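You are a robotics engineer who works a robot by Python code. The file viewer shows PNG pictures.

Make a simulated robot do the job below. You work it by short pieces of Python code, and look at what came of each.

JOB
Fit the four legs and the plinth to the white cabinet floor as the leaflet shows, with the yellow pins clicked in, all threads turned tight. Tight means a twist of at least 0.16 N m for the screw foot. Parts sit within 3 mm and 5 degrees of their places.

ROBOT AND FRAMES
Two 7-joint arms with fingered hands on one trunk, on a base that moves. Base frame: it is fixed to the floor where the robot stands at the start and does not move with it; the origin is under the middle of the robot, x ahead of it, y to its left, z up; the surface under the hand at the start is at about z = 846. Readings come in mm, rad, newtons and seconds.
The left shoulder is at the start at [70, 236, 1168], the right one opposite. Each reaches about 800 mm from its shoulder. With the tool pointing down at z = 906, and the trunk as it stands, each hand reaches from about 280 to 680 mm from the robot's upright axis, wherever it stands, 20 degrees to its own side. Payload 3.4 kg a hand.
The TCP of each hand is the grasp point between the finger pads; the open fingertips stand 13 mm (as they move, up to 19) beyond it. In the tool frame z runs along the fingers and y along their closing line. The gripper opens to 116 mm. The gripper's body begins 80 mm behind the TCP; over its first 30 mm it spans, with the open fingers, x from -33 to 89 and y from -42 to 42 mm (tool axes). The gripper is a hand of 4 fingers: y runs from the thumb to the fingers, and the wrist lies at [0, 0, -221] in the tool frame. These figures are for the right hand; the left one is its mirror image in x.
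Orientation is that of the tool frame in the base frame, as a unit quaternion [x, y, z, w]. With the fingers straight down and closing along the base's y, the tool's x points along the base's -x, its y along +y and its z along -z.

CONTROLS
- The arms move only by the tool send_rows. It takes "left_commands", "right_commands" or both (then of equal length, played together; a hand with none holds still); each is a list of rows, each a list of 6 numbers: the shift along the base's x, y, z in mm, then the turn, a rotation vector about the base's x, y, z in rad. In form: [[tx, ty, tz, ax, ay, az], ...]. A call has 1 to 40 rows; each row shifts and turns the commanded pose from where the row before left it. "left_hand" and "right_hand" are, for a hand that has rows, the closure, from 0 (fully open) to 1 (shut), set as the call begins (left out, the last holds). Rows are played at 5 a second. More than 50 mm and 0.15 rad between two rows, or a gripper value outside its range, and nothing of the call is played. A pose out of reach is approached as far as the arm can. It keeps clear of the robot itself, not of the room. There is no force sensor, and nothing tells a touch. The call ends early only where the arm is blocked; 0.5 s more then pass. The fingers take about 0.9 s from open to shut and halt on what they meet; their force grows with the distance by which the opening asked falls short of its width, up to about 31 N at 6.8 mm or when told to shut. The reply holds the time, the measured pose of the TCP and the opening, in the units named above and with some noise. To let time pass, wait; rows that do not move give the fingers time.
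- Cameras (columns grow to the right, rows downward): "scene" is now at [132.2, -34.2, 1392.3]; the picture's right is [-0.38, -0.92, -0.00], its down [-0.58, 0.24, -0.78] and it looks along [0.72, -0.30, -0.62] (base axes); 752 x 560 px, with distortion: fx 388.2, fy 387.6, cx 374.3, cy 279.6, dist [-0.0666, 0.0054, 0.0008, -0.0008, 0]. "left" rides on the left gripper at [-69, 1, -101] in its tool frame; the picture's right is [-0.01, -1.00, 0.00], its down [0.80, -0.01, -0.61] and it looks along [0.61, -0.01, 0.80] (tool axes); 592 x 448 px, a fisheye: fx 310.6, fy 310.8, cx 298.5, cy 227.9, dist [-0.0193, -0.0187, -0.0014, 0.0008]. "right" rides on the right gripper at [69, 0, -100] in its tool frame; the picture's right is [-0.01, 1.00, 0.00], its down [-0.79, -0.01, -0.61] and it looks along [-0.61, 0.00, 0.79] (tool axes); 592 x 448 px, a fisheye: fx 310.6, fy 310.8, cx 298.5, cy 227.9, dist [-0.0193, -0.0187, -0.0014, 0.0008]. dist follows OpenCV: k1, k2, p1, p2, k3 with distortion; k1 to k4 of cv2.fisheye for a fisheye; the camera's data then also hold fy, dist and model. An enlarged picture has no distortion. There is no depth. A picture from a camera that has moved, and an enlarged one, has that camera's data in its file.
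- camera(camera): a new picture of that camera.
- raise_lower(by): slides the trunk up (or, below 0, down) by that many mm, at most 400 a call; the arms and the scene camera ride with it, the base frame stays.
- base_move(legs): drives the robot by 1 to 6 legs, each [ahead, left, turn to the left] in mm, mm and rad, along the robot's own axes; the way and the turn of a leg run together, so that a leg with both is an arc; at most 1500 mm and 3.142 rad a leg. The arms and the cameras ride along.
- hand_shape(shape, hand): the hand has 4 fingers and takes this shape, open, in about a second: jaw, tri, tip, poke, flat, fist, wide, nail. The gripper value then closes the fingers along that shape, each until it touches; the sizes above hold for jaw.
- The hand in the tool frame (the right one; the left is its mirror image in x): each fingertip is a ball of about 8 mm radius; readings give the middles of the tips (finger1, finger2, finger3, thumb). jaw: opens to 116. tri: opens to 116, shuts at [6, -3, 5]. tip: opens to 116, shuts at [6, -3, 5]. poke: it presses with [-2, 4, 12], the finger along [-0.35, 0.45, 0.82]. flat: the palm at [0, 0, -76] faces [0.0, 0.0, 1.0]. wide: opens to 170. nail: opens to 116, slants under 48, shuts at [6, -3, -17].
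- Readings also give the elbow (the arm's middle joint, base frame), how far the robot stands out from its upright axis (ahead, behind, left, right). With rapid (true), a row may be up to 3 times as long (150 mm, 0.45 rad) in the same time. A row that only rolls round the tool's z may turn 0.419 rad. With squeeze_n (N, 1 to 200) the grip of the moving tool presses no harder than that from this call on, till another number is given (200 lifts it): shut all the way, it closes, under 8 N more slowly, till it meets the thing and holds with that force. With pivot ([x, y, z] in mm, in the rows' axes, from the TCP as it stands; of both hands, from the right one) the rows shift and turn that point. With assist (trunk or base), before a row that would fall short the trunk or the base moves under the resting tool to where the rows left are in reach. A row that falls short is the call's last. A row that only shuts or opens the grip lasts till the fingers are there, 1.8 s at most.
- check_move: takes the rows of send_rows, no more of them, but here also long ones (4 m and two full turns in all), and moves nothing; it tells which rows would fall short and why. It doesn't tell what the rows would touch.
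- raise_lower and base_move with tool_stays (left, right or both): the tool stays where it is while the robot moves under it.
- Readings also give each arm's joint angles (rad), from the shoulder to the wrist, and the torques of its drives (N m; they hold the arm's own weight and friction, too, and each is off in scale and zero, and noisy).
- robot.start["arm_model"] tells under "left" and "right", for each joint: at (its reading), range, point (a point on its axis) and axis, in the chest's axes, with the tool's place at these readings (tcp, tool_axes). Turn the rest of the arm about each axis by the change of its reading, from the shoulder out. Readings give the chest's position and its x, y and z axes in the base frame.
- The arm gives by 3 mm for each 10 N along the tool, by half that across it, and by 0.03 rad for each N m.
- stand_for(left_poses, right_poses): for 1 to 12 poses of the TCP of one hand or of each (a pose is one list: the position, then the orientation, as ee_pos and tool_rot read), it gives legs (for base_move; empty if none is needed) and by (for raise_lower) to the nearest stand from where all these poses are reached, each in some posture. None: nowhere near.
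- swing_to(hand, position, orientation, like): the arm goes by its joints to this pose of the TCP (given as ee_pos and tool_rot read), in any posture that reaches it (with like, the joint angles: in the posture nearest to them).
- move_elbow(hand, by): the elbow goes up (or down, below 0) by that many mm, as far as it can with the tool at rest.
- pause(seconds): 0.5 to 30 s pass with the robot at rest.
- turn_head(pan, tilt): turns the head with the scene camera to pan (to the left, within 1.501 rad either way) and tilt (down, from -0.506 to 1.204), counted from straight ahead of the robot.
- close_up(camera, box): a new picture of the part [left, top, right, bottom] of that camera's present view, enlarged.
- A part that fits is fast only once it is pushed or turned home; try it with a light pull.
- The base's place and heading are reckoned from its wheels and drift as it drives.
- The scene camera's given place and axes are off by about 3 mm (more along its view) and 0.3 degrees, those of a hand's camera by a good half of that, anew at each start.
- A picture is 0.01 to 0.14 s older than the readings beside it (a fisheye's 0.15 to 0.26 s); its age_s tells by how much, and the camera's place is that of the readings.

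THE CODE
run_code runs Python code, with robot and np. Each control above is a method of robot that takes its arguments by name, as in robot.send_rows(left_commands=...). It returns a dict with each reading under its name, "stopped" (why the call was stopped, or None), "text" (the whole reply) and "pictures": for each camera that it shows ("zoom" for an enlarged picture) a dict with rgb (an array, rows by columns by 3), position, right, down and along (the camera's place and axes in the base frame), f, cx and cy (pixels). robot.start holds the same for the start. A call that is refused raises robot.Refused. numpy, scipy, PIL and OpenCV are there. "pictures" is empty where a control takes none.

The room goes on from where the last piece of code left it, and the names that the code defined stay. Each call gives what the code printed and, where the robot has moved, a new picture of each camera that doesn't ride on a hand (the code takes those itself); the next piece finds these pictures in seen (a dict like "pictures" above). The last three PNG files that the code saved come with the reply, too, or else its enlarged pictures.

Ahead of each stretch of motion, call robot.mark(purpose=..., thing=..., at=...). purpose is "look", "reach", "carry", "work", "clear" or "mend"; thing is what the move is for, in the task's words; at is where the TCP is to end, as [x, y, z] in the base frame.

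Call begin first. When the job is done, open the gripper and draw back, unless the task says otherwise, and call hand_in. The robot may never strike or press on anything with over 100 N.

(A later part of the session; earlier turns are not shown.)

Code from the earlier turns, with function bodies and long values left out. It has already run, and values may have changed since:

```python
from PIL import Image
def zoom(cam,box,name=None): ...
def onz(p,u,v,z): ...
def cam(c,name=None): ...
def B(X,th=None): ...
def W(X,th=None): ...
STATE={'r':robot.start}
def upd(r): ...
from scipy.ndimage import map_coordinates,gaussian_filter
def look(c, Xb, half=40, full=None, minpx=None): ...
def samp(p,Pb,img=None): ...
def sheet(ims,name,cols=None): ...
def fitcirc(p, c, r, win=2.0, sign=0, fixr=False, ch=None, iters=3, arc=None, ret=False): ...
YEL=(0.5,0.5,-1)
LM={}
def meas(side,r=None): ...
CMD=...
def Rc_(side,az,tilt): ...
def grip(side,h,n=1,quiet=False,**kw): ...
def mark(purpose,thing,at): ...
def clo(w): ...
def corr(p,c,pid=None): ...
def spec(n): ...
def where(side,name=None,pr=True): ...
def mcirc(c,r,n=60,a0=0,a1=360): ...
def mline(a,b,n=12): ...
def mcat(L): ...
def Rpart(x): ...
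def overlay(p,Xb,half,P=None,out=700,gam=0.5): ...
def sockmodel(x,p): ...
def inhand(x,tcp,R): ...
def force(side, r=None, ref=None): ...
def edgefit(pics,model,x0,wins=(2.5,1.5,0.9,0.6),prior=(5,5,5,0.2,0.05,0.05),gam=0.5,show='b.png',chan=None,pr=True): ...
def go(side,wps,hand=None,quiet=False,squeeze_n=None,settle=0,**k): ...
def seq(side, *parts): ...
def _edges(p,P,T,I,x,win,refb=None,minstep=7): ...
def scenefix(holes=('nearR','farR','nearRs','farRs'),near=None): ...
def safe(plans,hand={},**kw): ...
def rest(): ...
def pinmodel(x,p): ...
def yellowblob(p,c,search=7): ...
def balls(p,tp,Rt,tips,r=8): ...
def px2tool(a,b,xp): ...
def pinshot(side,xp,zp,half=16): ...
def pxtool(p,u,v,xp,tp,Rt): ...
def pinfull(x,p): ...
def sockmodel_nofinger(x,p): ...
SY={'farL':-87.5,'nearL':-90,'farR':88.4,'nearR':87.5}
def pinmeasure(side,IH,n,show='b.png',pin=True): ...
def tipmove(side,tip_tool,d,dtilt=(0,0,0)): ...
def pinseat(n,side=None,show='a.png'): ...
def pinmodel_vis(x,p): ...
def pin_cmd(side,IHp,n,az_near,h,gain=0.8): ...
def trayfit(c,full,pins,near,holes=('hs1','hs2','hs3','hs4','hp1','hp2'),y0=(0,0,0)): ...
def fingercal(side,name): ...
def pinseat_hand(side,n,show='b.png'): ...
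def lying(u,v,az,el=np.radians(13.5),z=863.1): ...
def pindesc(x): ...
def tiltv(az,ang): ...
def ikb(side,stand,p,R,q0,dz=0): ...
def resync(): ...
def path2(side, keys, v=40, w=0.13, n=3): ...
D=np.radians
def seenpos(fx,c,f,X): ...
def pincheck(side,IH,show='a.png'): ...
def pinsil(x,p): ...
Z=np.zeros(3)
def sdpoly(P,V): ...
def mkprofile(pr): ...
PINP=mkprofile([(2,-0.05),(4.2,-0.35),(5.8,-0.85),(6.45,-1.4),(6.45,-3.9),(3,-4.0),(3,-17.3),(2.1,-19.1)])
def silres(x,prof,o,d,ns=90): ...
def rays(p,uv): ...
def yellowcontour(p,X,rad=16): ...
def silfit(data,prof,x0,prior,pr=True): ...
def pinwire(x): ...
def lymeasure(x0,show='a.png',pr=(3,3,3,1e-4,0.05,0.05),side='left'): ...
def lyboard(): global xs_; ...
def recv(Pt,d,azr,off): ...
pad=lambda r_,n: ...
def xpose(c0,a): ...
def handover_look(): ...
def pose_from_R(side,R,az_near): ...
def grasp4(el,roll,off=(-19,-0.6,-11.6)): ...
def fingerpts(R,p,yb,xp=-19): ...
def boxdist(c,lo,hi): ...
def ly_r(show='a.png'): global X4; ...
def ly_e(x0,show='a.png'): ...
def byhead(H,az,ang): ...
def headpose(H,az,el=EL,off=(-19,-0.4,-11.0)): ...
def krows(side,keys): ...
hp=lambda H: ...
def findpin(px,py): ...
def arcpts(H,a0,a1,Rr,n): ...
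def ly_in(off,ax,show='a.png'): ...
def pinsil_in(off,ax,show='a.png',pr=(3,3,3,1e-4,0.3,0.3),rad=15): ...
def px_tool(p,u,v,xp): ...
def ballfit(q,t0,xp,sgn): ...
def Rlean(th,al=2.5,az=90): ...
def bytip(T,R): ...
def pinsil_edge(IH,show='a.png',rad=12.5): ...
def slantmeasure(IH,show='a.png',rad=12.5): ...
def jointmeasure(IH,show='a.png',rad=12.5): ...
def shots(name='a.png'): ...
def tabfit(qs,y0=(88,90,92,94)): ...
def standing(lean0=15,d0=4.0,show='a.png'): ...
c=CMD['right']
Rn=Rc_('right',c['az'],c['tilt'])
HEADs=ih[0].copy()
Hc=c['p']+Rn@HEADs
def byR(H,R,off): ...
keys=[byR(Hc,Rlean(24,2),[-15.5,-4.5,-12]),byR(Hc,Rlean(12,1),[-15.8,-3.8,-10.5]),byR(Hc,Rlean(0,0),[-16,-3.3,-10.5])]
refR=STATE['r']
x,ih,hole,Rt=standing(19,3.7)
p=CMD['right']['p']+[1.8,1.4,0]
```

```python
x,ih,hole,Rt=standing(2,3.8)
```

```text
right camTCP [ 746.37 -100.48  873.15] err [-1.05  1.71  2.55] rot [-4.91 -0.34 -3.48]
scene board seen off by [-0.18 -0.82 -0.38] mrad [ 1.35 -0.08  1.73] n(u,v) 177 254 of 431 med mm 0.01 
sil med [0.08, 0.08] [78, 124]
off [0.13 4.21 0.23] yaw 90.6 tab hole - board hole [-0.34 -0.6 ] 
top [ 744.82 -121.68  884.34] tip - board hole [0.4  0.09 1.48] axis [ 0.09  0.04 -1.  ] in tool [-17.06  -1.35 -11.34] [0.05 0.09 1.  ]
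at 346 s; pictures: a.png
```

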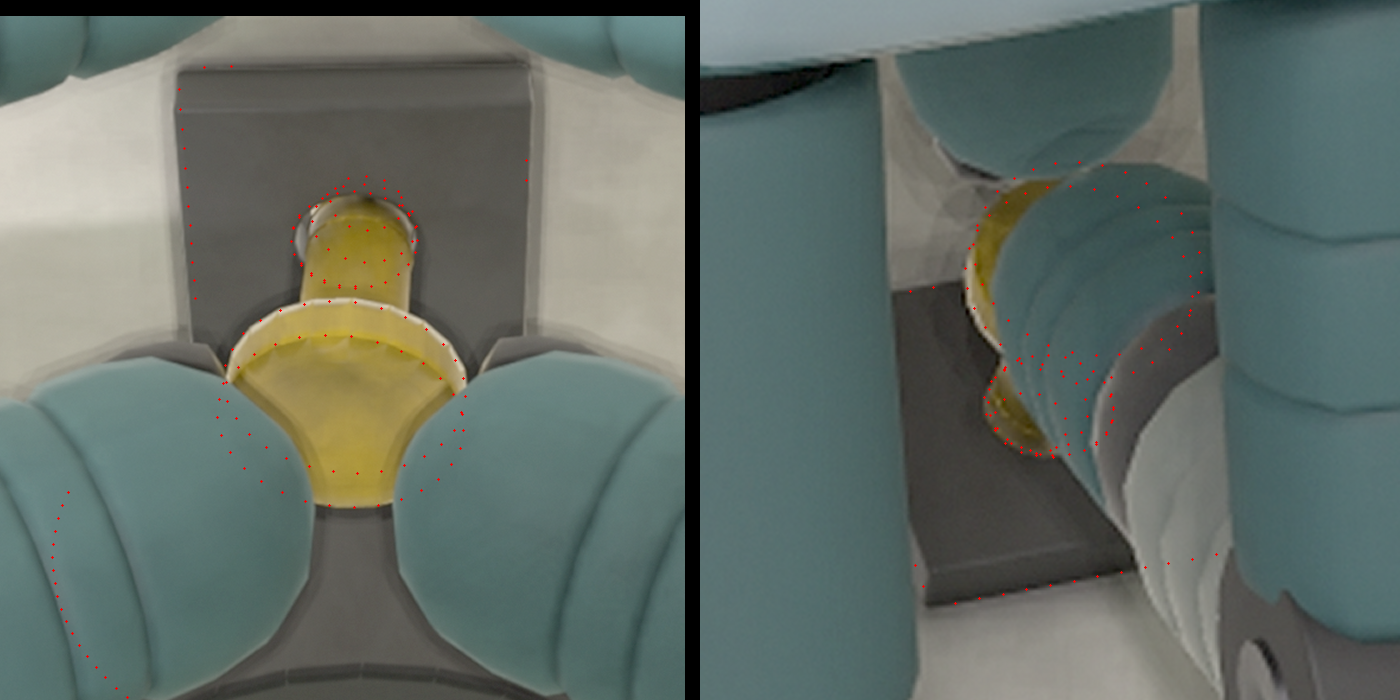

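```python
p0=CMD['right']['p']+[1.2,0.2,0]
r=safe({'right':seq('right',([p0],dict(v=2)),([p0+[0,0,-6]],dict(v=2)))});rest();print('F',force('right',None,refR),STATE['r']['right_fingertips'])
x,ih,hole,Rt=standing(0,8)
```

```text
right t 348.2 cmd [ 748.62 -101.99  864.59] az450.0 err [-1.94 -0.    2.41] rot(mrad) [-5.38 -1.76 -2.55] w 3.3 
   q [ 1.51  0.74 -1.74  1.78 -1.66  1.38 -2.08] tq [ 9.95  0.91  4.68 -0.22 -0.32 -0.21  0.01] elbow [ 569.04 -345.71 1149.3 ]
F [-1.1   0.09  3.55] [[18.3, 10.5, -16.6], [-18.4, 10.6, -17.0], [-18.7, -10.2, -17.0], [18.4, -9.7, -16.7]]
right camTCP [ 747.52 -101.75  867.43] err [-1.1   0.24  2.84] rot [-6.08 -1.35 -2.12]
scene board seen off by [-0.16 -0.82 -0.37] mrad [ 1.41 -0.18  1.71] n(u,v) 176 251 of 427 med mm 0.01 
sil med [0.14, 0.04] [59, 103]
off [1.12 3.37 0.  ] yaw 90.5 tab hole - board hole [-0.34 -0.65] 
top [ 745.1  -121.12  880.34] tip - board hole [-2.13 -1.08 -2.55] axis [-0.06 -0.05 -1.  ] in tool [-16.08  -1.24 -12.82] [-0.04 -0.06  1.  ]
at 349 s; pictures: scene, a.png
```

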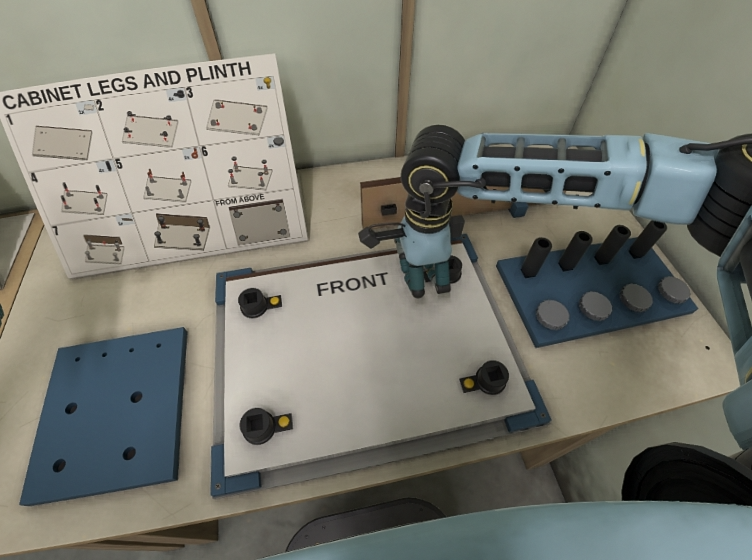

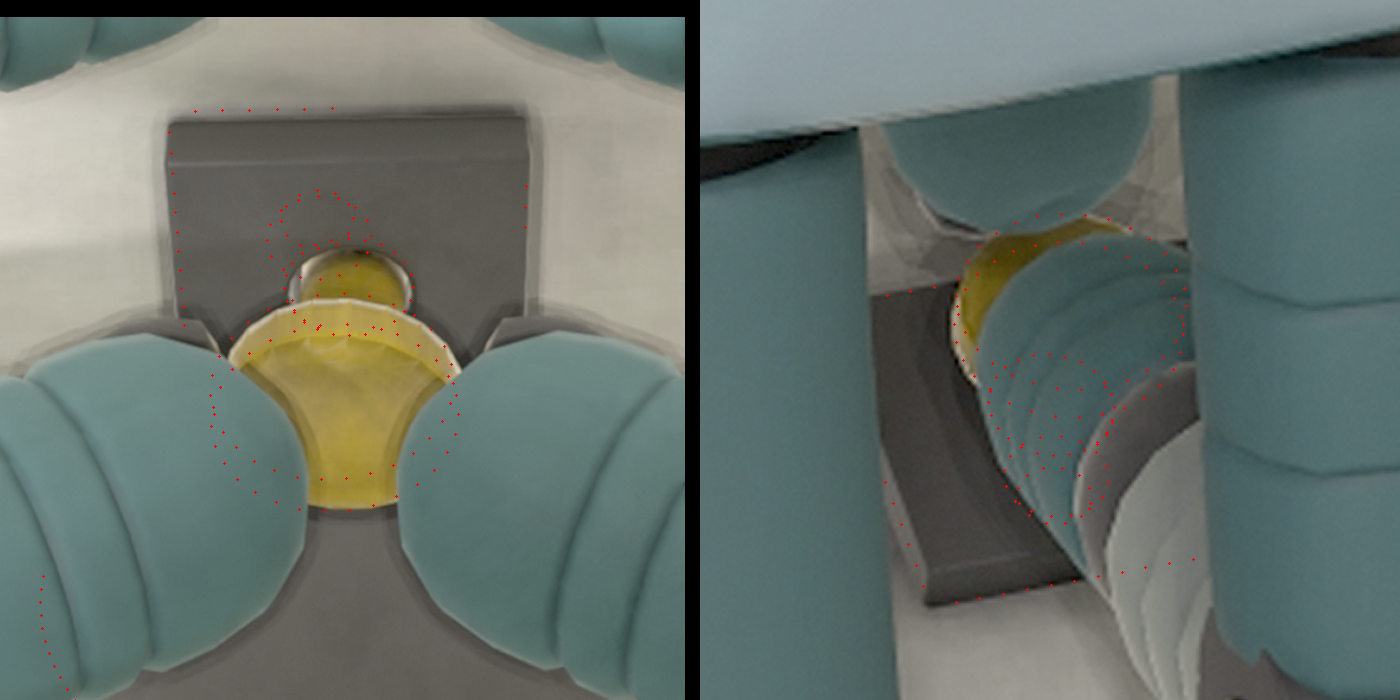

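```python
p=CMD['right']['p']+[0.3,0,-10.5]
r=go('right',[p],hand=1.0,squeeze_n=10,v=3,quiet=True);rest();F=force('right',None,refR);print('F',F,STATE['r']['right_fingertips'])
for i in range(2):
    if F[2]<17:
        p=CMD['right']['p']+[0,0,-min(5,(22-F[2])*0.45)]
        r=go('right',[p],v=3,quiet=True);rest();F=force('right',None,refR);print('F',F,STATE['r']['right_fingertips'],CMD['right']['p'])
shots()
```

```text
F [-2.69 -1.03 14.92] [[18.7, 5.4, -18.7], [-19.4, 10.0, -18.7], [-18.9, -9.7, -19.4], [18.9, -7.6, -18.2]]
F [-3.04 -1.19 12.46] [[18.7, 5.4, -18.7], [-19.4, 10.0, -18.7], [-18.9, -9.7, -19.4], [18.9, -7.6, -18.2]] [ 748.92 -101.99  850.91]
F [-3.14 -2.17 19.52] [[18.7, 5.4, -18.7], [-19.1, 9.6, -19.9], [-18.9, -9.7, -19.4], [18.9, -7.6, -18.2]] [ 748.92 -101.99  846.61]
right camTCP [ 747.52 -101.67  856.22] err [-1.4   0.32  9.6 ] rot [-13.23  -4.5   -5.47]
at 353 s; pictures: scene, a.png
```

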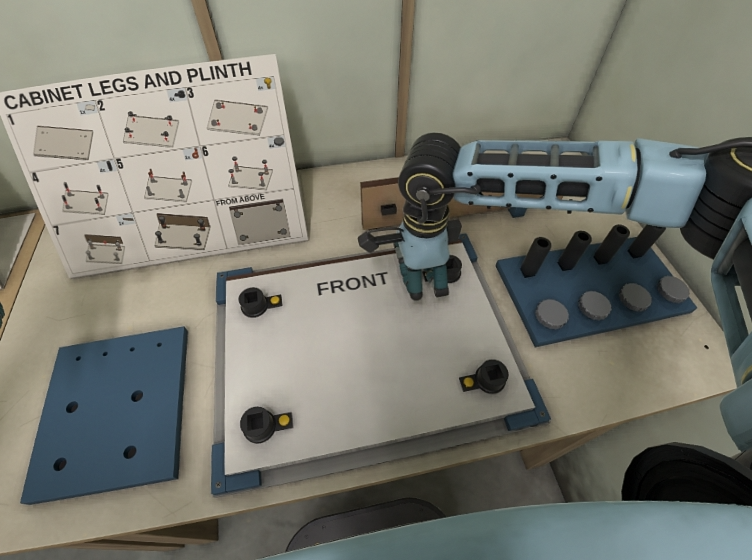

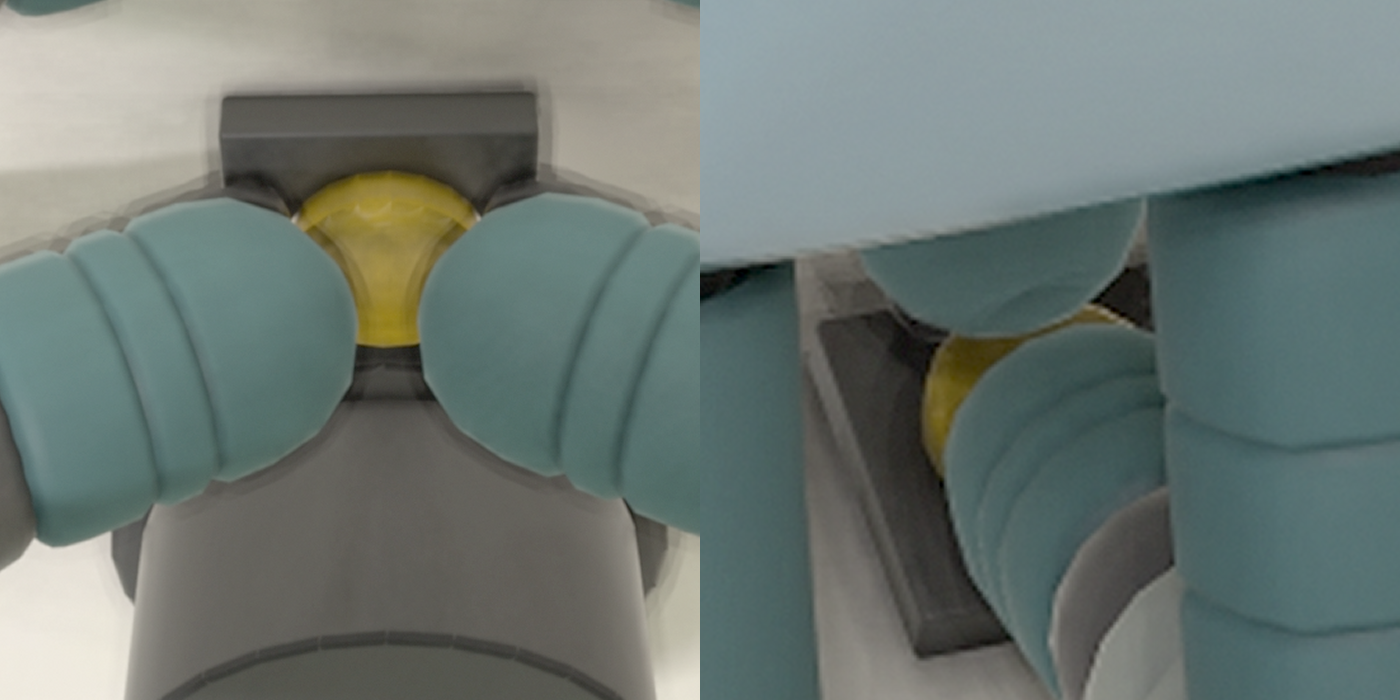

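```python
p=CMD['right']['p'].copy();p[2]=860.5
r=go('right',[p],v=4,quiet=True);rest();print('F',force('right',None,refR),STATE['r']['right_fingertips'])
p[2]=867
r=go('right',[p.copy()],v=3,quiet=True);rest();print('F',force('right',None,refR),STATE['r']['right_fingertips'])
shots()
```

```text
F [-0.37  0.59 -1.84] [[19.1, 5.6, -20.3], [-19.6, 8.9, -17.0], [-19.0, -10.0, -16.7], [19.2, -5.9, -18.5]]
F [-0.05 -0.08  0.  ] [[19.0, 4.5, -19.6], [-18.7, 5.5, -20.0], [-19.0, -5.9, -18.2], [19.2, -5.9, -18.5]]
right camTCP [ 748.3  -100.59  868.13] err [-0.62  1.4   1.13] rot [-1.94  0.6  -3.11]
at 357 s; pictures: scene, a.png
```

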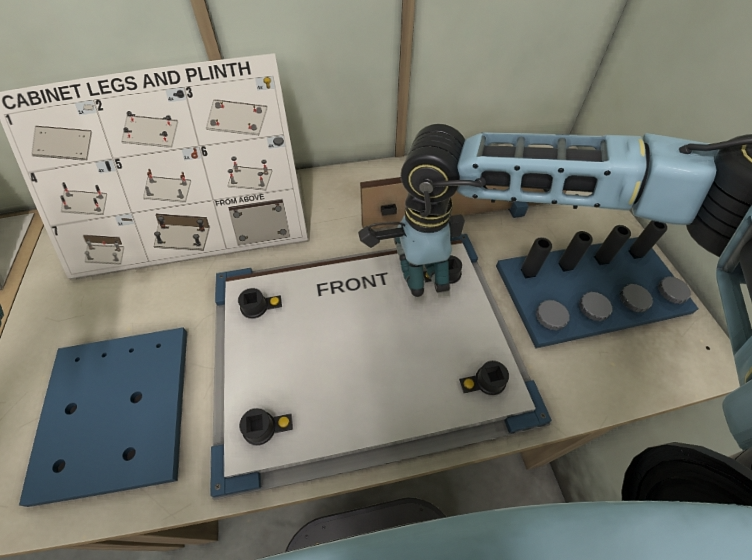

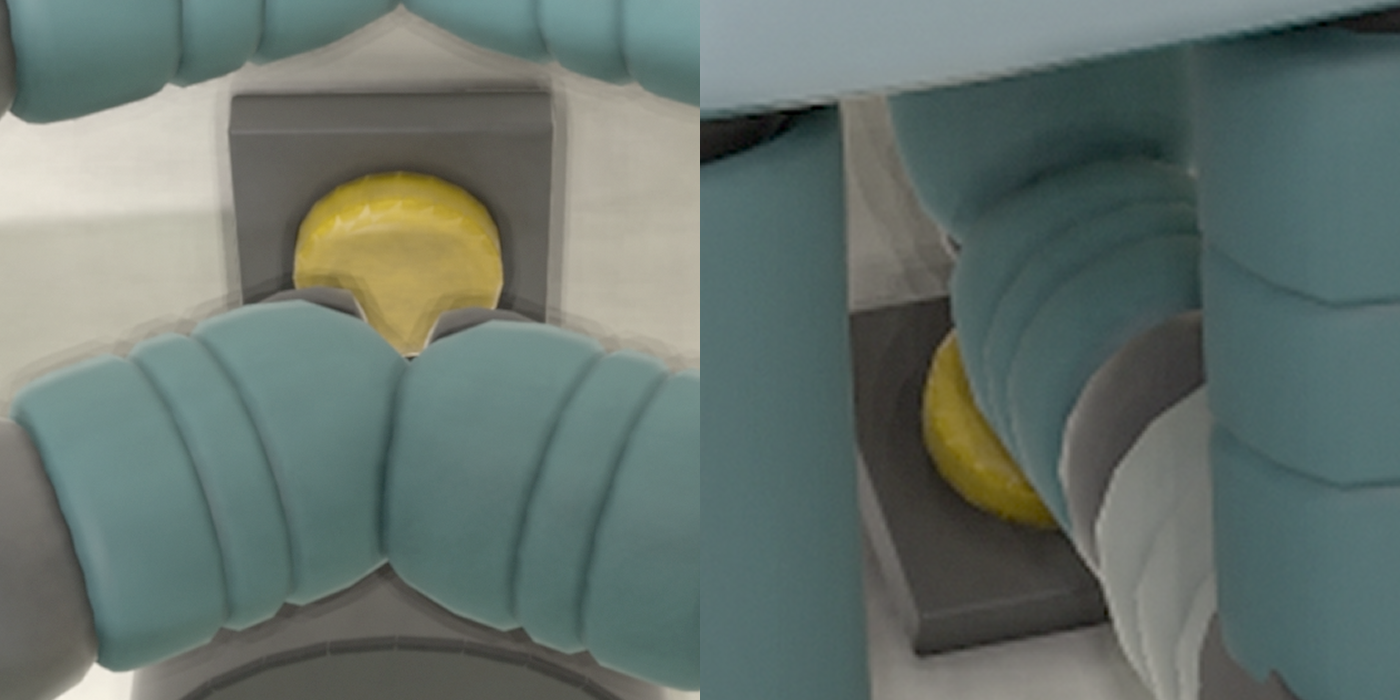

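```python
Sf,fx=scenefix()
q1=fx(look('scene',[690,-300,905],75,Sf));q2=fx(look('scene',[690,-420,905],80,Sf))
g=lambda q:Image.fromarray((255*(q['rgb']/255.)**0.55).astype(np.uint8))
sheet([g(q1),g(q2)],'a.png');TQ=[q1,q2]
sheet([g(zoom('scene',[55,160,130,225])),g(zoom('scene',[100,160,185,215]))],'b.png')
```

```text
scene board seen off by [-0.15 -0.85 -0.38] mrad [ 1.35 -0.28  1.65] n(u,v) 176 249 of 425 med mm 0.01
at 357 s; pictures: a.png, b.png
```

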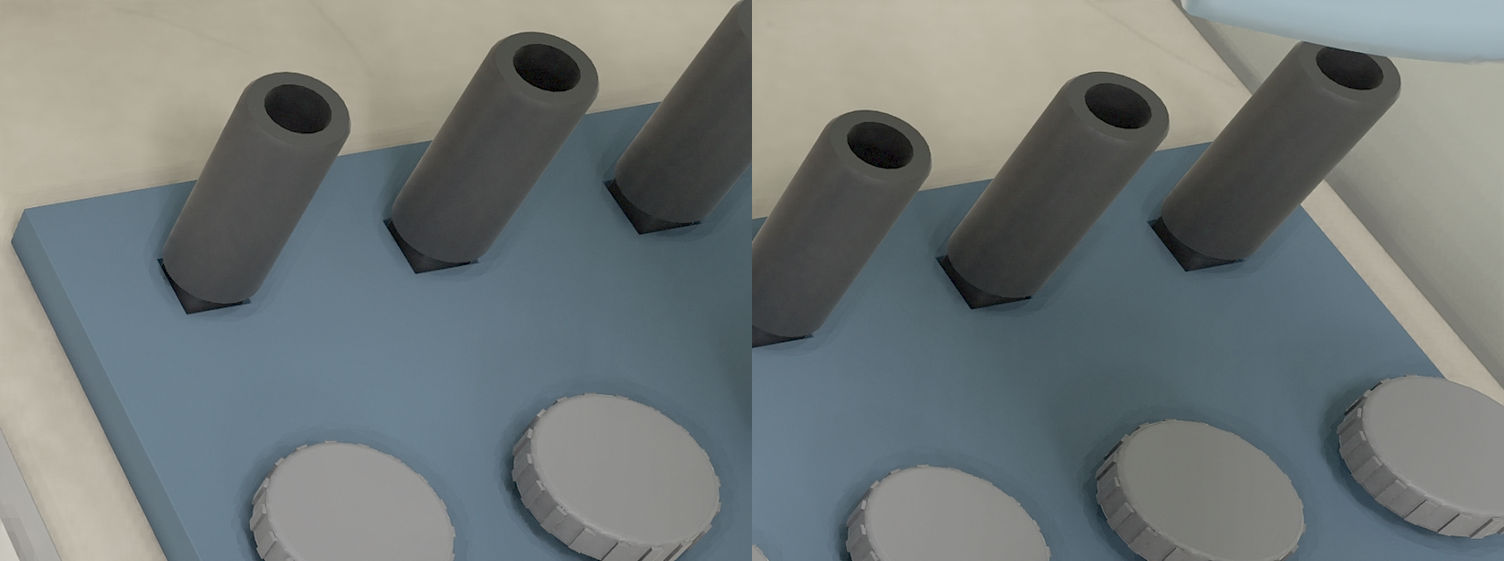

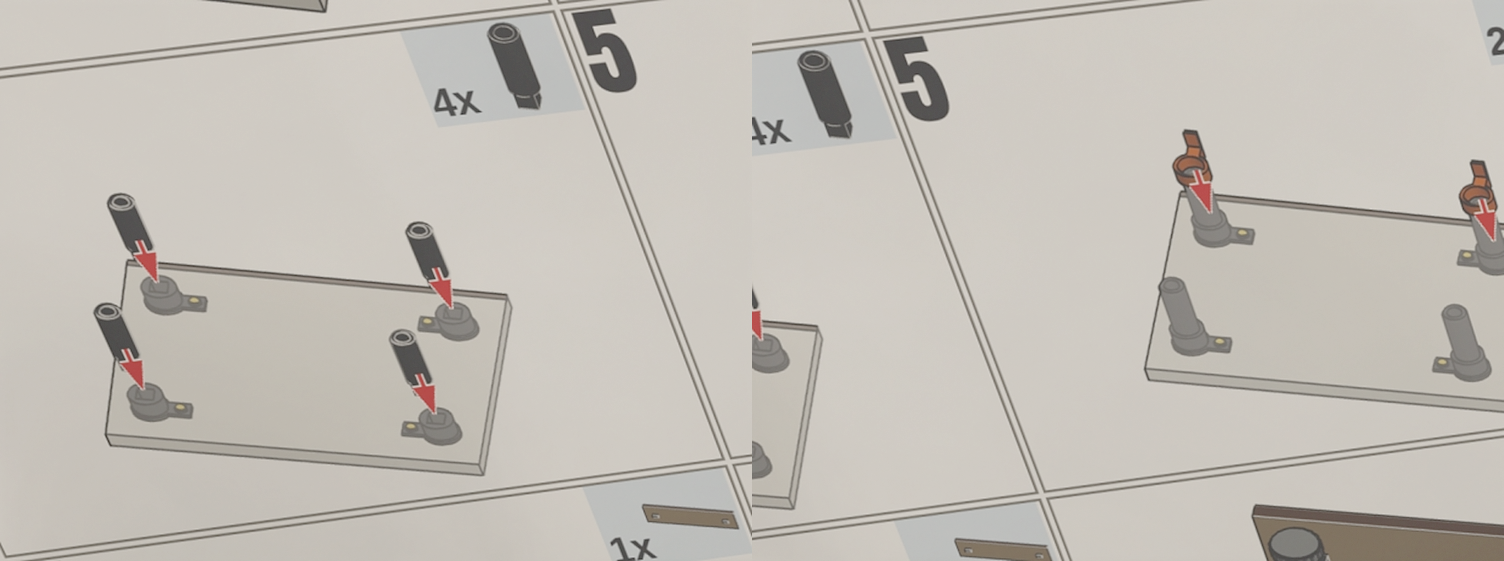

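```python
print(q1['rgb'].shape)
Pb=B(onz(q1,12,243,846));print('corner bottom',Pb)
for z in (858,860,862,864,866): print(z,B(onz(q1,26,209,z)))
def pts_on(q,pp,z): return np.array([B(onz(q,u,v,z)) for u,v in pp])
for z in (860,862):
    print(pts_on(q1,[(158,259),(187,314),(250,303),(384,220),(416,273),(478,263),(604,181),(640,234),(701,223)],z))
    print(pts_on(q2,[(936-752,256),(973-752,309),(1032-752,298),(1148-752,221),(1186-752,271),(1244-752,260)],z))
```

```text
(561, 752, 3)
corner bottom [ 755.85 -245.5   846.  ]
858 [ 758.63 -247.69  858.  ]
860 [ 757.24 -246.56  860.  ]
862 [ 755.85 -245.42  862.  ]
864 [ 754.47 -244.29  864.  ]
866 [ 753.08 -243.15  866.  ]
[[ 732.42 -276.1   860.  ]
 [ 712.79 -275.81  860.  ]
 [ 712.64 -294.7   860.  ]
 [ 731.98 -345.62  860.  ]
 [ 712.58 -345.27  860.  ]
 [ 712.17 -364.19  860.  ]
 [ 731.9  -415.24  860.  ]
 [ 712.02 -414.79  860.  ]
 [ 711.99 -434.11  860.  ]]
[[ 732.18 -415.26  860.  ]
 [ 711.9  -415.09  860.  ]
 [ 711.99 -434.16  860.  ]
 [ 731.2  -484.67  860.  ]
 [ 711.65 -484.23  860.  ]
 [ 711.8  -503.52  860.  ]]
[[ 731.13 -274.85  862.  ]
 [ 711.58 -274.56  862.  ]
 [ 711.43 -293.37  862.  ]
 [ 730.7  -344.1   862.  ]
 [ 711.38 -343.75  862.  ]
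 [ 710.96 -362.6   862.  ]
 [ 730.62 -413.44  862.  ]
 [ 710.81 -413.    862.  ]
 [ 710.78 -432.24  862.  ]]
[[ 730.9  -413.46  862.  ]
 [ 710.69 -413.29  862.  ]
 [ 710.78 -432.29  862.  ]
 [ 729.92 -482.6   862.  ]
 [ 710.44 -482.16  862.  ]
 [ 710.59 -501.37  862.  ]]
at 357 s; pictures: none, as the robot has not moved
```

```python
def tubemodel_r(r_,L,ri=7.0,ch=1.2,bottom=True):
    def m(x,p):
        v=Rpart(x).T@(B(p['position'])-x[:3]);a=np.arctan2(v[1],v[0]);az=np.degrees(a);dd=np.hypot(v[0],v[1]);s=np.arccos(r_/dd)
        e1,e2=[r_*np.array([np.cos(a+k*s),np.sin(a+k*s),0]) for k in(1,-1)]
        parts=[mcirc((0,0,0),ri,40),mcirc((0,0,-0.1),r_-ch*0.8,24,az+125,az+235),mline(e1+[0,0,-4],e1+[0,0,-L+3],24),mline(e2+[0,0,-4],e2+[0,0,-L+3],24)]
        if bottom: parts.append(mcirc((0,0,-L),r_,20,az-70,az+70))
        return mcat(parts)
    return m
res=[]
for zt in (934,937,940,943):
    c1=B(onz(q1,298,108,zt));print(zt,c1,B(onz(q1,546,68,zt)))
```

```text
934 [ 722.39 -285.31  934.  ] [ 721.64 -354.32  934.  ]
937 [ 720.2  -283.05  937.  ] [ 719.45 -351.58  937.  ]
940 [ 718.01 -280.79  940.  ] [ 717.26 -348.85  940.  ]
943 [ 715.82 -278.53  943.  ] [ 715.08 -346.11  943.  ]
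at 357 s; pictures: none, as the robot has not moved
```

```python
def score(p,model,x,gam=0.55):
    M,T=model(x,p);g=gaussian_filter(255*(p['rgb']/255.)**gam,(1,1,0));G=np.linalg.norm(np.stack(np.gradient(g,axis=(0,1)),-1).reshape(*g.shape[:2],-1),axis=2)
    return np.clip(samp(p,M@Rpart(x).T+x[:3],G),0,12).mean()
x0=np.array([721.3,-284.3,935.5,0,0,0]);qq=fx(look('scene',[721,-284,900],50,Sf))
cI,rI,_=fitcirc(qq,[721.3,-284.3,935.5],7.2,1.5,1);print('bore',cI,rI)
best=max((score(qq,tubemodel_r(r_,L,rI),x0),r_,L) for r_ in np.arange(10.5,14,0.1) for L in np.arange(66,74,0.5));print(best)
TR,TL=best[1],best[2];tubemodel=tubemodel_r(TR,TL,rI);TUBE={};ims=[]
for i,(u,v) in enumerate([(721.3,-284.3),(721.0,-353.5),(720.6,-422.9),(720.2,-492.1)],1):
    qq=fx(look('scene',[u,v,900],48,Sf));x=edgefit([qq],tubemodel,[u,v,935.5,0,0,0],prior=(2,2,0.3,1e-4,0.02,0.02),gam=0.55,wins=(1.5,1,0.6),show=None);TUBE[i]=x
    ims.append(overlay(qq,np.array([u,v,900.]),46,tubemodel(x,qq)[0]@Rpart(x).T+x[:3],out=450,gam=0.55))
sheet(ims,'a.png')
```

```text
bore [ 721.24 -283.94  935.5 ] 8.29915443601485
(np.float64(11.432619979687189), np.float64(13.49999999999999), np.float64(66.0))
pose [ 721.18 -283.97  935.52] yaw 0.00 tilt -0.30 -0.29 deg med [0.06]
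pose [ 720.85 -353.15  935.47] yaw 0.00 tilt -0.39 -0.39 deg med [0.07]
pose [ 720.43 -422.35  935.41] yaw -0.00 tilt -0.53 -0.50 deg med [0.07]
pose [ 719.93 -491.58  935.43] yaw -0.00 tilt -0.58 -0.31 deg med [0.1]
at 357 s; pictures: a.png
```

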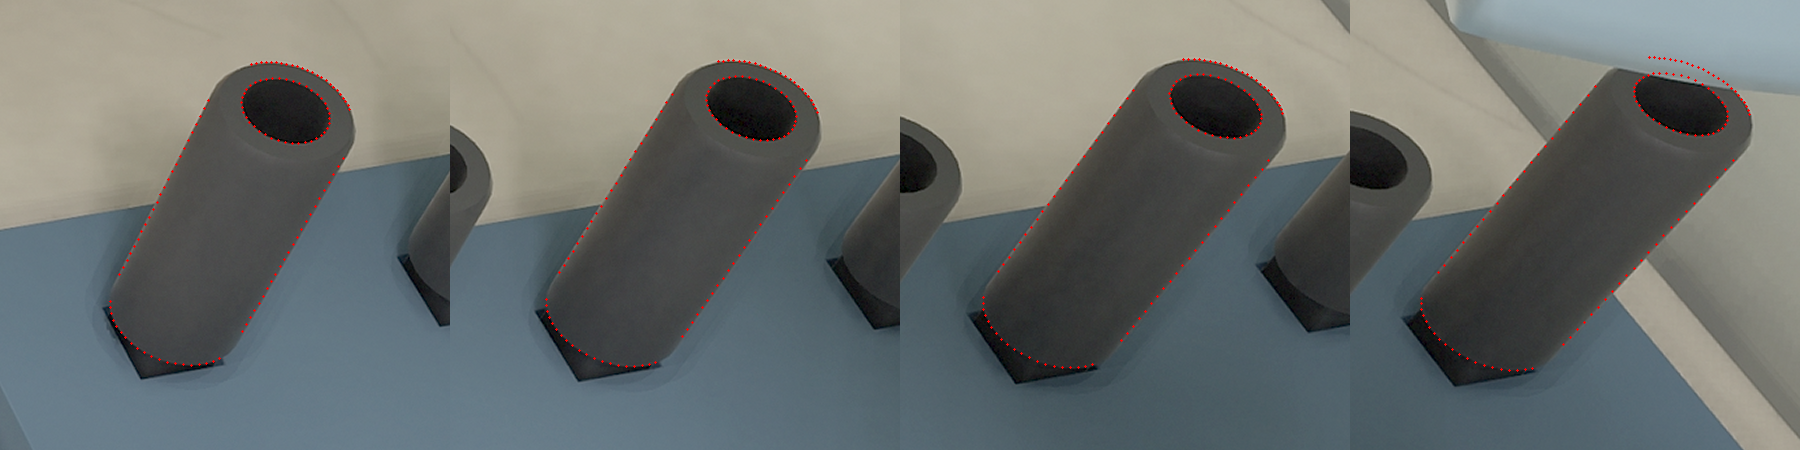

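```python
ST=(284,54,0);q0=[1.3,0.8,-1.6,1.8,-1.7,1.4,-0.8]
for dz in (150,180,210):
    print(dz)
    for nm,p in [('t1',[721,-284,917]),('t4',[720,-492,917]),('farL',[747,157,930]),('nearL',[562,158,975]),('nearR',[561,-152,932]),('nearR hi',[561,-152,978]),('mid',[640,-100,980])]:
        q,e,el_,dd=ikb('right',ST,p,Rc_('right',0,Z),q0,dz);print('  ',nm,q,'%.2f'%e,el_,'%.0f'%dd)
```

```text
150
   t1 [ 1.19  1.15 -1.67  1.7  -1.8   1.16 -0.96] 0.00 [ 479.44 -418.56 1266.46] 424
   t4 [ 1.13  1.26 -1.59  1.15 -1.51  1.11 -1.69] 0.00 [ 452.67 -432.19 1271.83] 515
   farL [ 1.22 -0.21 -1.66  0.88 -1.83  1.34 -0.44] 0.00 [ 596.72  -96.93 1227.63] 547
   nearL [ 1.17 -0.03 -1.67  1.73 -1.98  1.56  0.22] 0.00 [ 601.89 -143.77 1212.06] 418
   nearR [ 1.08  1.18 -1.76  2.38 -2.18  1.29 -0.26] 0.00 [ 464.42 -422.97 1254.03] 269
   nearR hi [ 1.17  1.23 -1.7   2.48 -2.05  1.37 -0.27] 0.00 [ 458.56 -429.74 1271.83] 243
   mid [ 1.24  0.91 -1.64  2.17 -1.92  1.42 -0.28] 0.00 [ 531.74 -379.29 1257.59] 322
180
   t1 [ 1.14  1.1  -1.69  1.63 -1.82  1.09 -0.97] 0.00 [ 486.47 -411.75 1285.15] 438
   t4 [ 1.05  1.19 -1.58  1.06 -1.49  1.05 -1.72] 0.00 [ 462.79 -424.57 1287.21] 526
   farL [ 1.16 -0.25 -1.69  0.77 -1.85  1.28 -0.49] 0.00 [ 586.89  -84.93 1244.72] 557
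   nearL [ 1.1  -0.03 -1.7   1.68 -2.05  1.52  0.19] 0.00 [ 593.69 -143.81 1224.78] 427
   nearR [ 1.02  1.14 -1.78  2.3  -2.25  1.23 -0.26] 0.00 [ 468.39 -417.27 1271.47] 289
   nearR hi [ 1.11  1.2  -1.74  2.42 -2.14  1.32 -0.26] 0.00 [ 462.3  -425.6  1290.42] 259
   mid [ 1.19  0.89 -1.67  2.12 -1.99  1.36 -0.29] 0.00 [ 531.45 -375.11 1274.94] 334
210
   t1 [ 1.09  1.05 -1.71  1.55 -1.83  1.02 -0.98] 0.00 [ 493.62 -403.38 1302.43] 453
   t4 [ 0.98  1.12 -1.55  0.95 -1.47  1.   -1.77] 0.00 [ 473.31 -414.07 1299.4 ] 539
   farL [ 1.1  -0.33 -1.71  0.6  -1.85  1.22 -0.56] 0.00 [ 572.82  -66.75 1263.05] 568
   nearL [ 1.04 -0.04 -1.73  1.62 -2.11  1.48  0.16] 0.00 [ 584.83 -142.9  1239.23] 439
   nearR [ 0.96  1.09 -1.8   2.22 -2.31  1.18 -0.25] 0.00 [ 472.08 -410.51 1288.13] 310
   nearR hi [ 1.05  1.16 -1.77  2.35 -2.22  1.26 -0.26] 0.00 [ 466.28 -420.44 1308.27] 278
   mid [ 1.13  0.86 -1.7   2.05 -2.05  1.31 -0.3 ] 0.00 [ 531.24 -369.85 1292.14] 349
at 357 s; pictures: none, as the robot has not moved
```

```python
import inspect
Sf=cam('scene'); Image.fromarray(Sf['rgb'].astype(np.uint8)).resize((1504,1120),Image.BICUBIC).save('a.png')
print(STATE['r']['text'])
import os; print([f for f in os.listdir('.') if f.endswith('png')][:80])
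```

```text
clock: 356.9
left_ee_pos: [809.4, -60.1, 999.5]
left_tool_rot: [0.743, 0.669, 0.0, -0.001]
left_grip_width: 0.1
left_shape: nail
left_fingertips: [[-19.4, 4.0, -18.4], [19.1, 5.9, -17.9], [19.0, -5.5, -17.4], [-18.9, -4.1, -18.1]]
left_joint angles: [2.232, 1.44, -2.098, 1.983, -1.447, 1.656, -2.086]
left_joint torques: [6.65, -5.91, 6.14, -0.29, -0.01, 0.07, 0.09]
left_elbow: [660.3, 209.5, 1192.7]
right_ee_pos: [542.9, -524.1, 868.0]
right_tool_rot: [0.893, 0.451, -0.002, 0.002]
right_grip_width: 0.0
right_shape: nail
right_fingertips: [[19.0, 4.5, -19.6], [-18.7, 5.5, -20.0], [-19.0, -5.9, -18.2], [19.2, -5.9, -18.5]]
right_joint angles: [1.511, 0.738, -1.737, 1.778, -1.662, 1.379, -2.087]
right_joint torques: [11.35, 0.29, 6.03, 0.01, -0.07, -0.03, -0.01]
right_elbow: [255.1, -618.5, 1148.5]
trunk travel left (down, up): [-674.0, 266.0]
robot x, y, heading: [261.3, -124.1, -0.631]
stands out: [529.0, 263.0, 570.0, 466.0]
chest position: [262.9, -125.3, 1168.5]
chest axes: [[0.8054, -0.5927, -0.0025], [0.5927, 0.8054, -0.0007], [0.0025, -0.0009, 1.0]]
head pan, tilt: [-0.201, 0.948]
['r.png', 'leaf.png', 'a.png', 'c.png', 'z3.png', 'z1.png', 'l.png', 'z2.png', 'b.png']
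at 357 s; pictures: a.png
```

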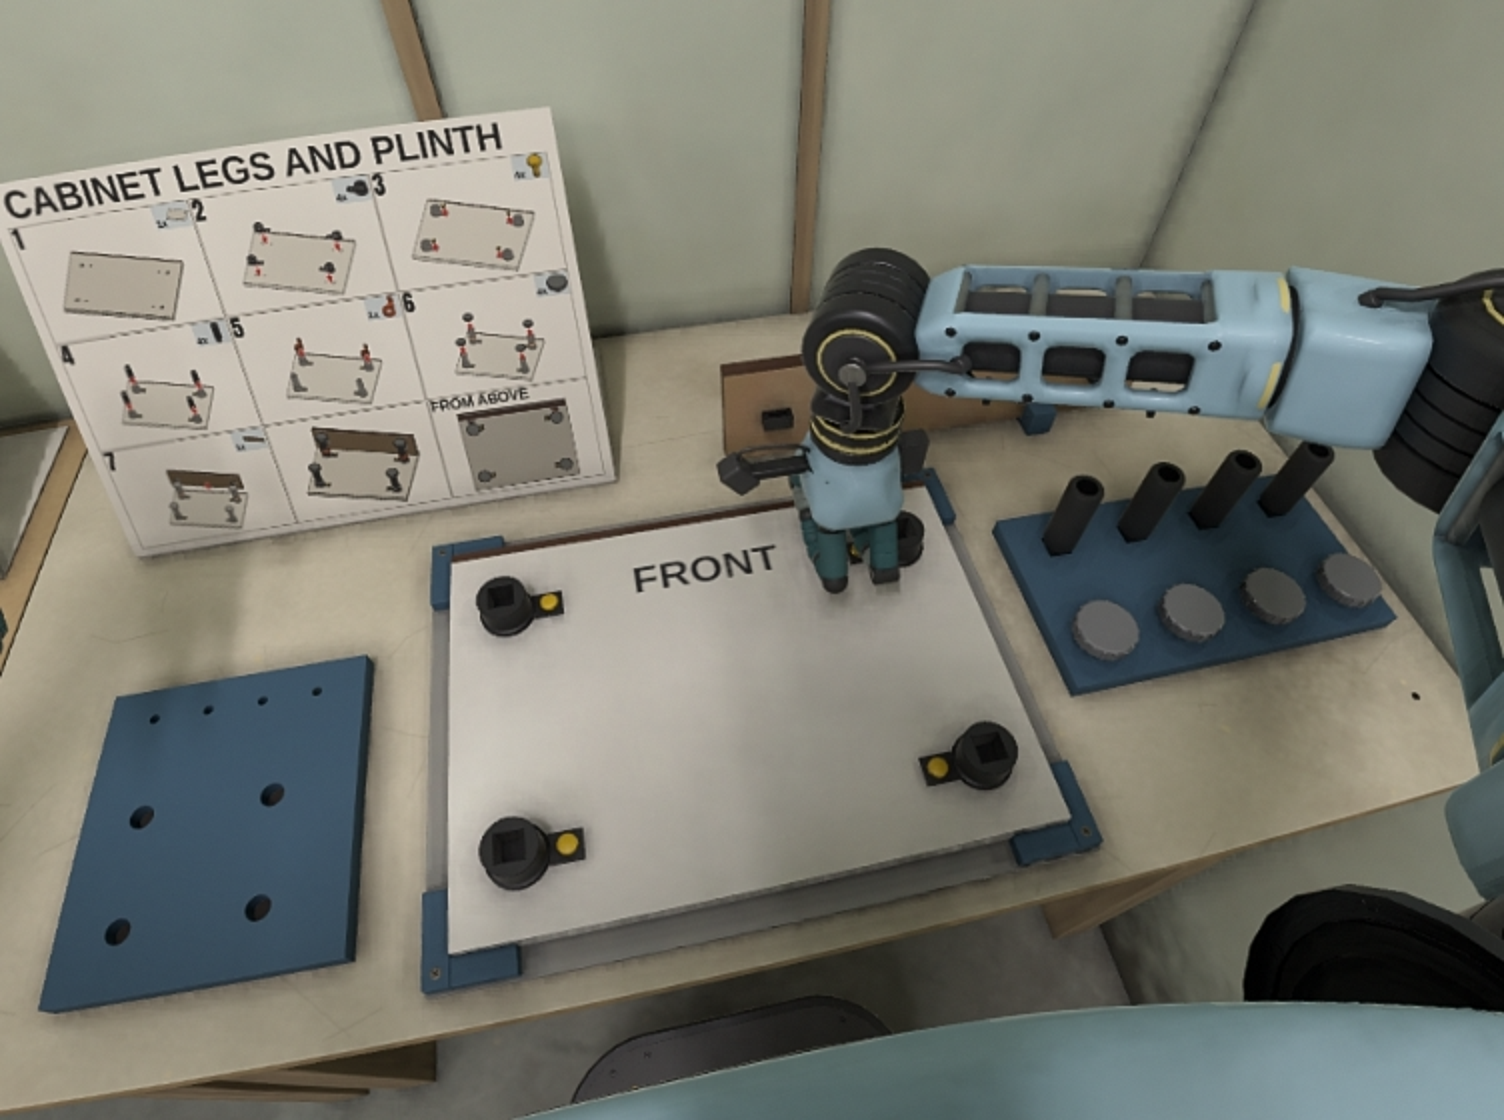

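```python
def zs(box,out=600,gam=1.0):
    z=zoom('scene',box); im=Image.fromarray((255*(z['rgb']/255.)**gam).astype(np.uint8)); return im.resize((out,int(out*im.height/im.width)),Image.BICUBIC)
sheet([zs([35,150,130,230]),zs([112,140,215,215]),zs([200,130,295,205]),zs([50,205,150,280]),zs([130,195,230,265]),zs([210,185,310,255])],'a.png',3)
```

```text
at 357 s; pictures: a.png
```

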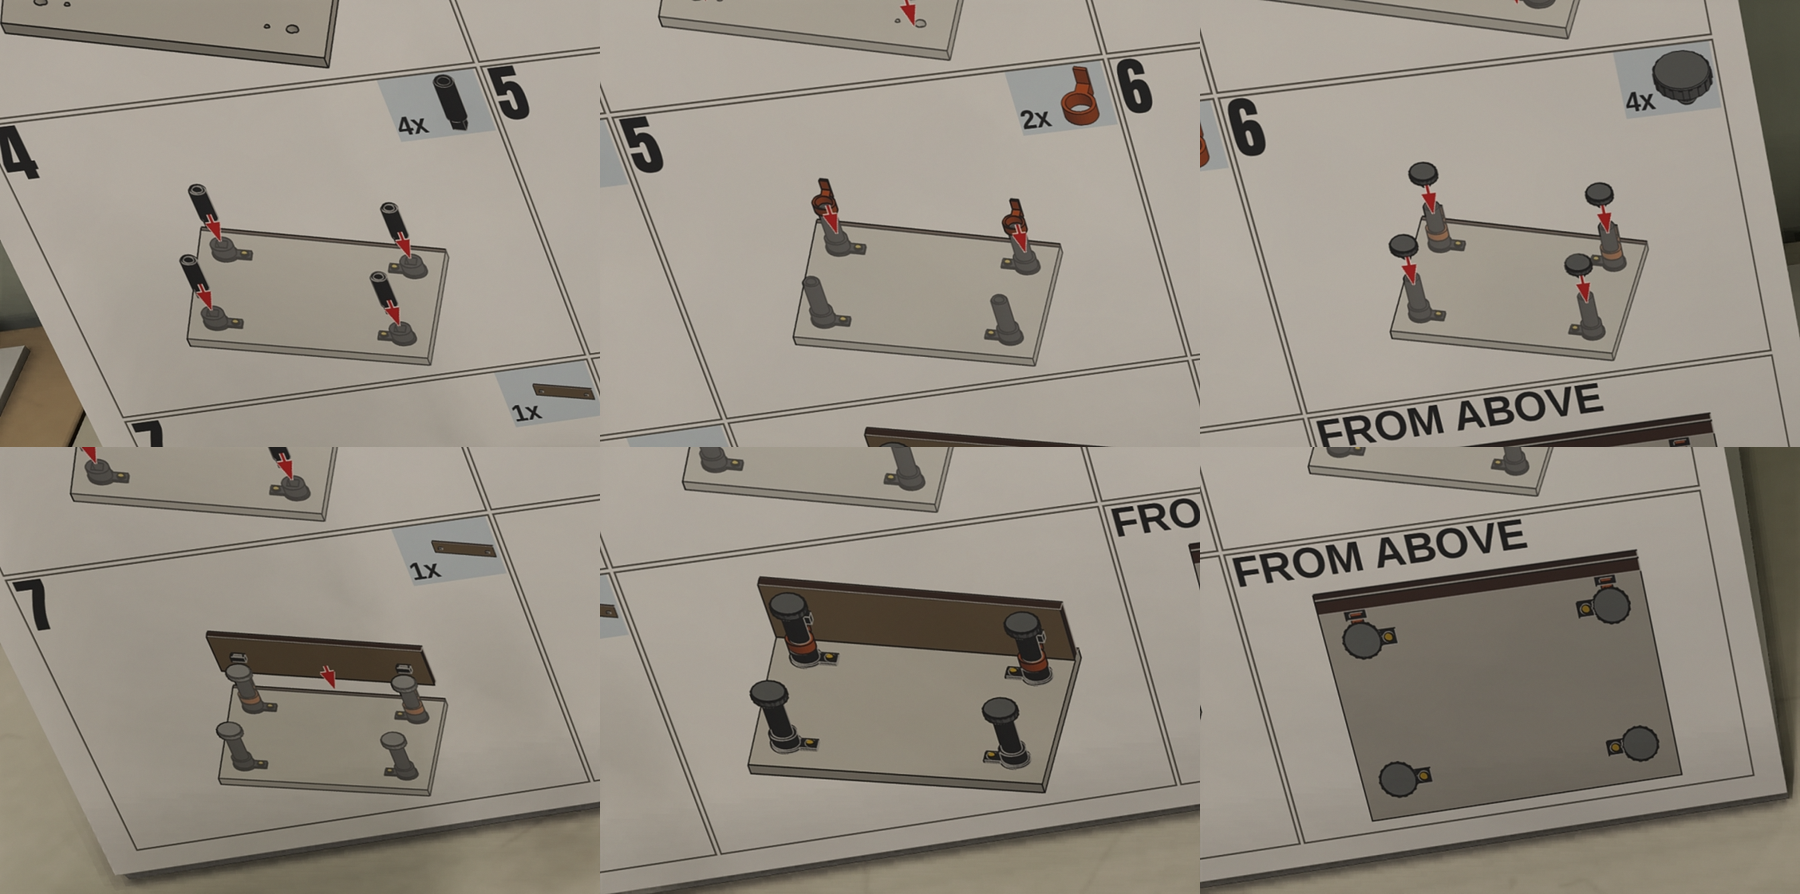

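```python
mark('reach','black tube 1',[721.2,-284,917])
z0=STATE['r']['chest position'][2]
r=upd(robot.raise_lower(by=170)); 
for s in CMD: CMD[s]['p']=CMD[s]['p']+[0,0,170.]
r=upd(robot.hand_shape(shape='jaw',hand='right'))
print(r['text'])
for s in CMD: print(s,meas(s)[0],CMD[s]['p'])
x=pinseat('farR')
```

```text
clock: 360.3
left_ee_pos: [810.4, -59.6, 1169.6]
left_tool_rot: [0.743, 0.669, 0.0, -0.001]
left_grip_width: 0.1
left_shape: nail
left_fingertips: [[-19.4, 4.0, -18.4], [19.1, 5.9, -17.9], [19.0, -5.5, -17.4], [-18.9, -4.1, -18.1]]
left_joint angles: [2.246, 1.438, -2.11, 1.981, -1.443, 1.658, -2.087]
left_joint torques: [6.63, -6.04, 6.1, -0.42, 0.01, 0.1, 0.06]
left_elbow: [663.2, 208.7, 1362.8]
right_ee_pos: [542.7, -524.1, 1037.1]
right_tool_rot: [0.893, 0.451, -0.002, 0.001]
right_grip_width: 112.7
right_shape: jaw
right_fingertips: [[19.0, 62.2, 6.0], [-19.6, 64.3, 6.2], [-19.2, -62.7, 5.9], [19.1, -61.5, 5.0]]
right_joint angles: [1.531, 0.738, -1.754, 1.784, -1.649, 1.372, -2.086]
right_joint torques: [11.85, 0.58, 6.08, 0.08, -0.06, -0.02, 0.0]
right_elbow: [258.4, -617.8, 1322.1]
trunk travel left (down, up): [-844.0, 96.0]
robot x, y, heading: [261.3, -124.1, -0.631]
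stands out: [539.0, 263.0, 570.0, 466.0]
chest position: [263.3, -125.3, 1336.3]
chest axes: [[0.8054, -0.5927, -0.0025], [0.5927, 0.8054, -0.0007], [0.0024, -0.0009, 1.0]]
head pan, tilt: [-0.201, 0.948]
left [ 689.08  430.66 1169.6 ] [ 690.  430. 1170.]
right [ 747.49 -102.26 1037.1 ] [ 748.92 -101.99 1037.  ]
scene board seen off by [-0.2  -0.75 -0.48] mrad [ 1.37 -0.29  2.44] n(u,v) 218 230 of 448 med mm 0.01 
pose [ 746.12 -120.95  872.53] yaw -0.00 tilt 0.00 0.00 deg med [0.09]
at 360 s; pictures: scene, a.png
```

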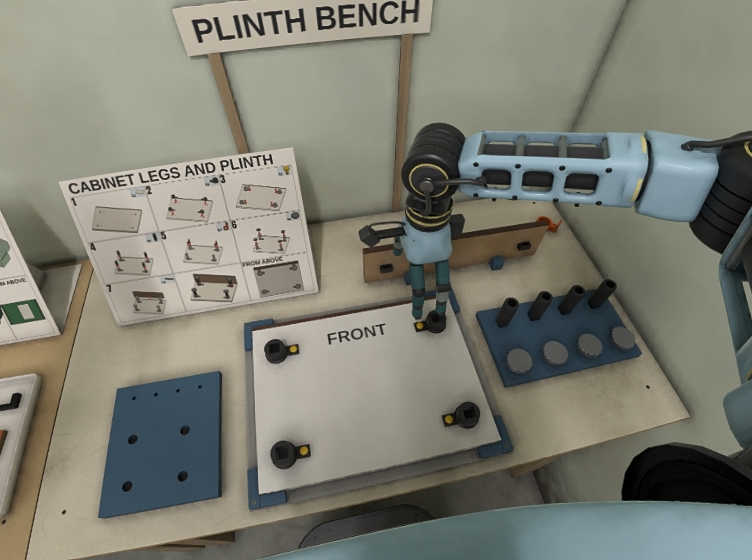

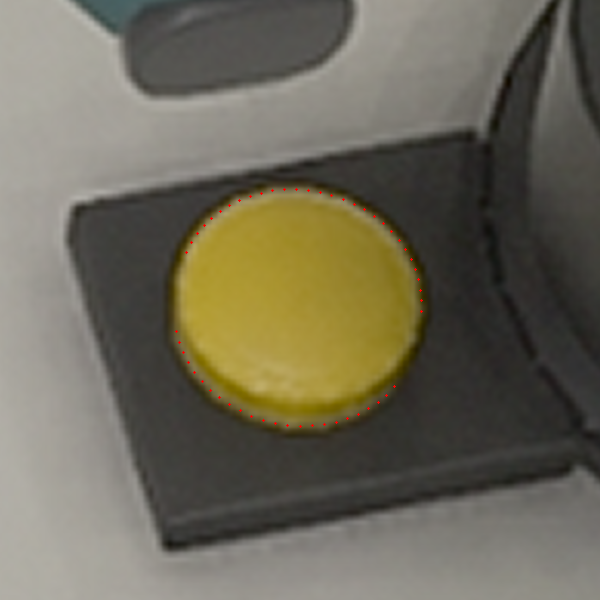

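```python
Sf,fx=scenefix();ims=[]
for n in ['farL','nearL','farR','nearR']:
    c=np.r_[LM[n+'s'][:2],871.3];ps=[fx(look('scene',c,14,Sf))]
    x=edgefit(ps,pinmodel,[*c,0,0,0],chan=YEL,gam=1,prior=(0.01,0.01,5,1e-4,1e-4,1e-4),wins=(2,1,0.6),show=None)
    ims.append(overlay(ps[0],c,16,pinmodel(x,ps[0])[0]+x[:3],out=450,gam=0.6))
SK={}
for n in ['farL','nearL','farR','nearR']:
    c=np.r_[LM[n][:2],887.9];ps=[fx(look('scene',c+[0,0,-8],45,Sf))]
    x=edgefit(ps,sockmodel,[*c,D(SY[n]),0,0],prior=(2,2,1,0.1,0.005,0.005),wins=(2,1,0.6),show=None);SK[n]=x
    ims.append(overlay(ps[0],c+[0,0,-8],45,sockmodel(x,ps[0])[0]@Rpart(x).T+x[:3],out=450,gam=0.45))
sheet(ims,'a.png',4)
```

```text
scene board seen off by [-0.18 -0.75 -0.53] mrad [ 1.4  -0.21  2.36] n(u,v) 219 237 of 456 med mm 0.01 
pose [747.2  125.04 872.3 ] yaw 0.00 tilt -0.00 0.00 deg med [0.1]
pose [562.21 125.86 871.67] yaw 0.00 tilt -0.00 -0.00 deg med [0.07]
pose [ 746.12 -120.95  872.54] yaw -0.00 tilt 0.00 0.00 deg med [0.08]
pose [ 561.12 -120.14  872.14] yaw 0.00 tilt -0.00 0.00 deg med [0.11]
pose [746.58 157.31 889.65] yaw -89.22 tilt -0.19 0.05 deg med [0.1]
pose [561.66 157.85 888.41] yaw -90.15 tilt 0.13 -0.36 deg med [0.12]
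pose [ 745.91 -152.88  888.72] yaw 90.04 tilt -0.12 -0.08 deg med [0.12]
pose [ 560.4  -152.11  889.27] yaw 89.20 tilt -0.02 -0.22 deg med [0.17]
at 360 s; pictures: a.png
```

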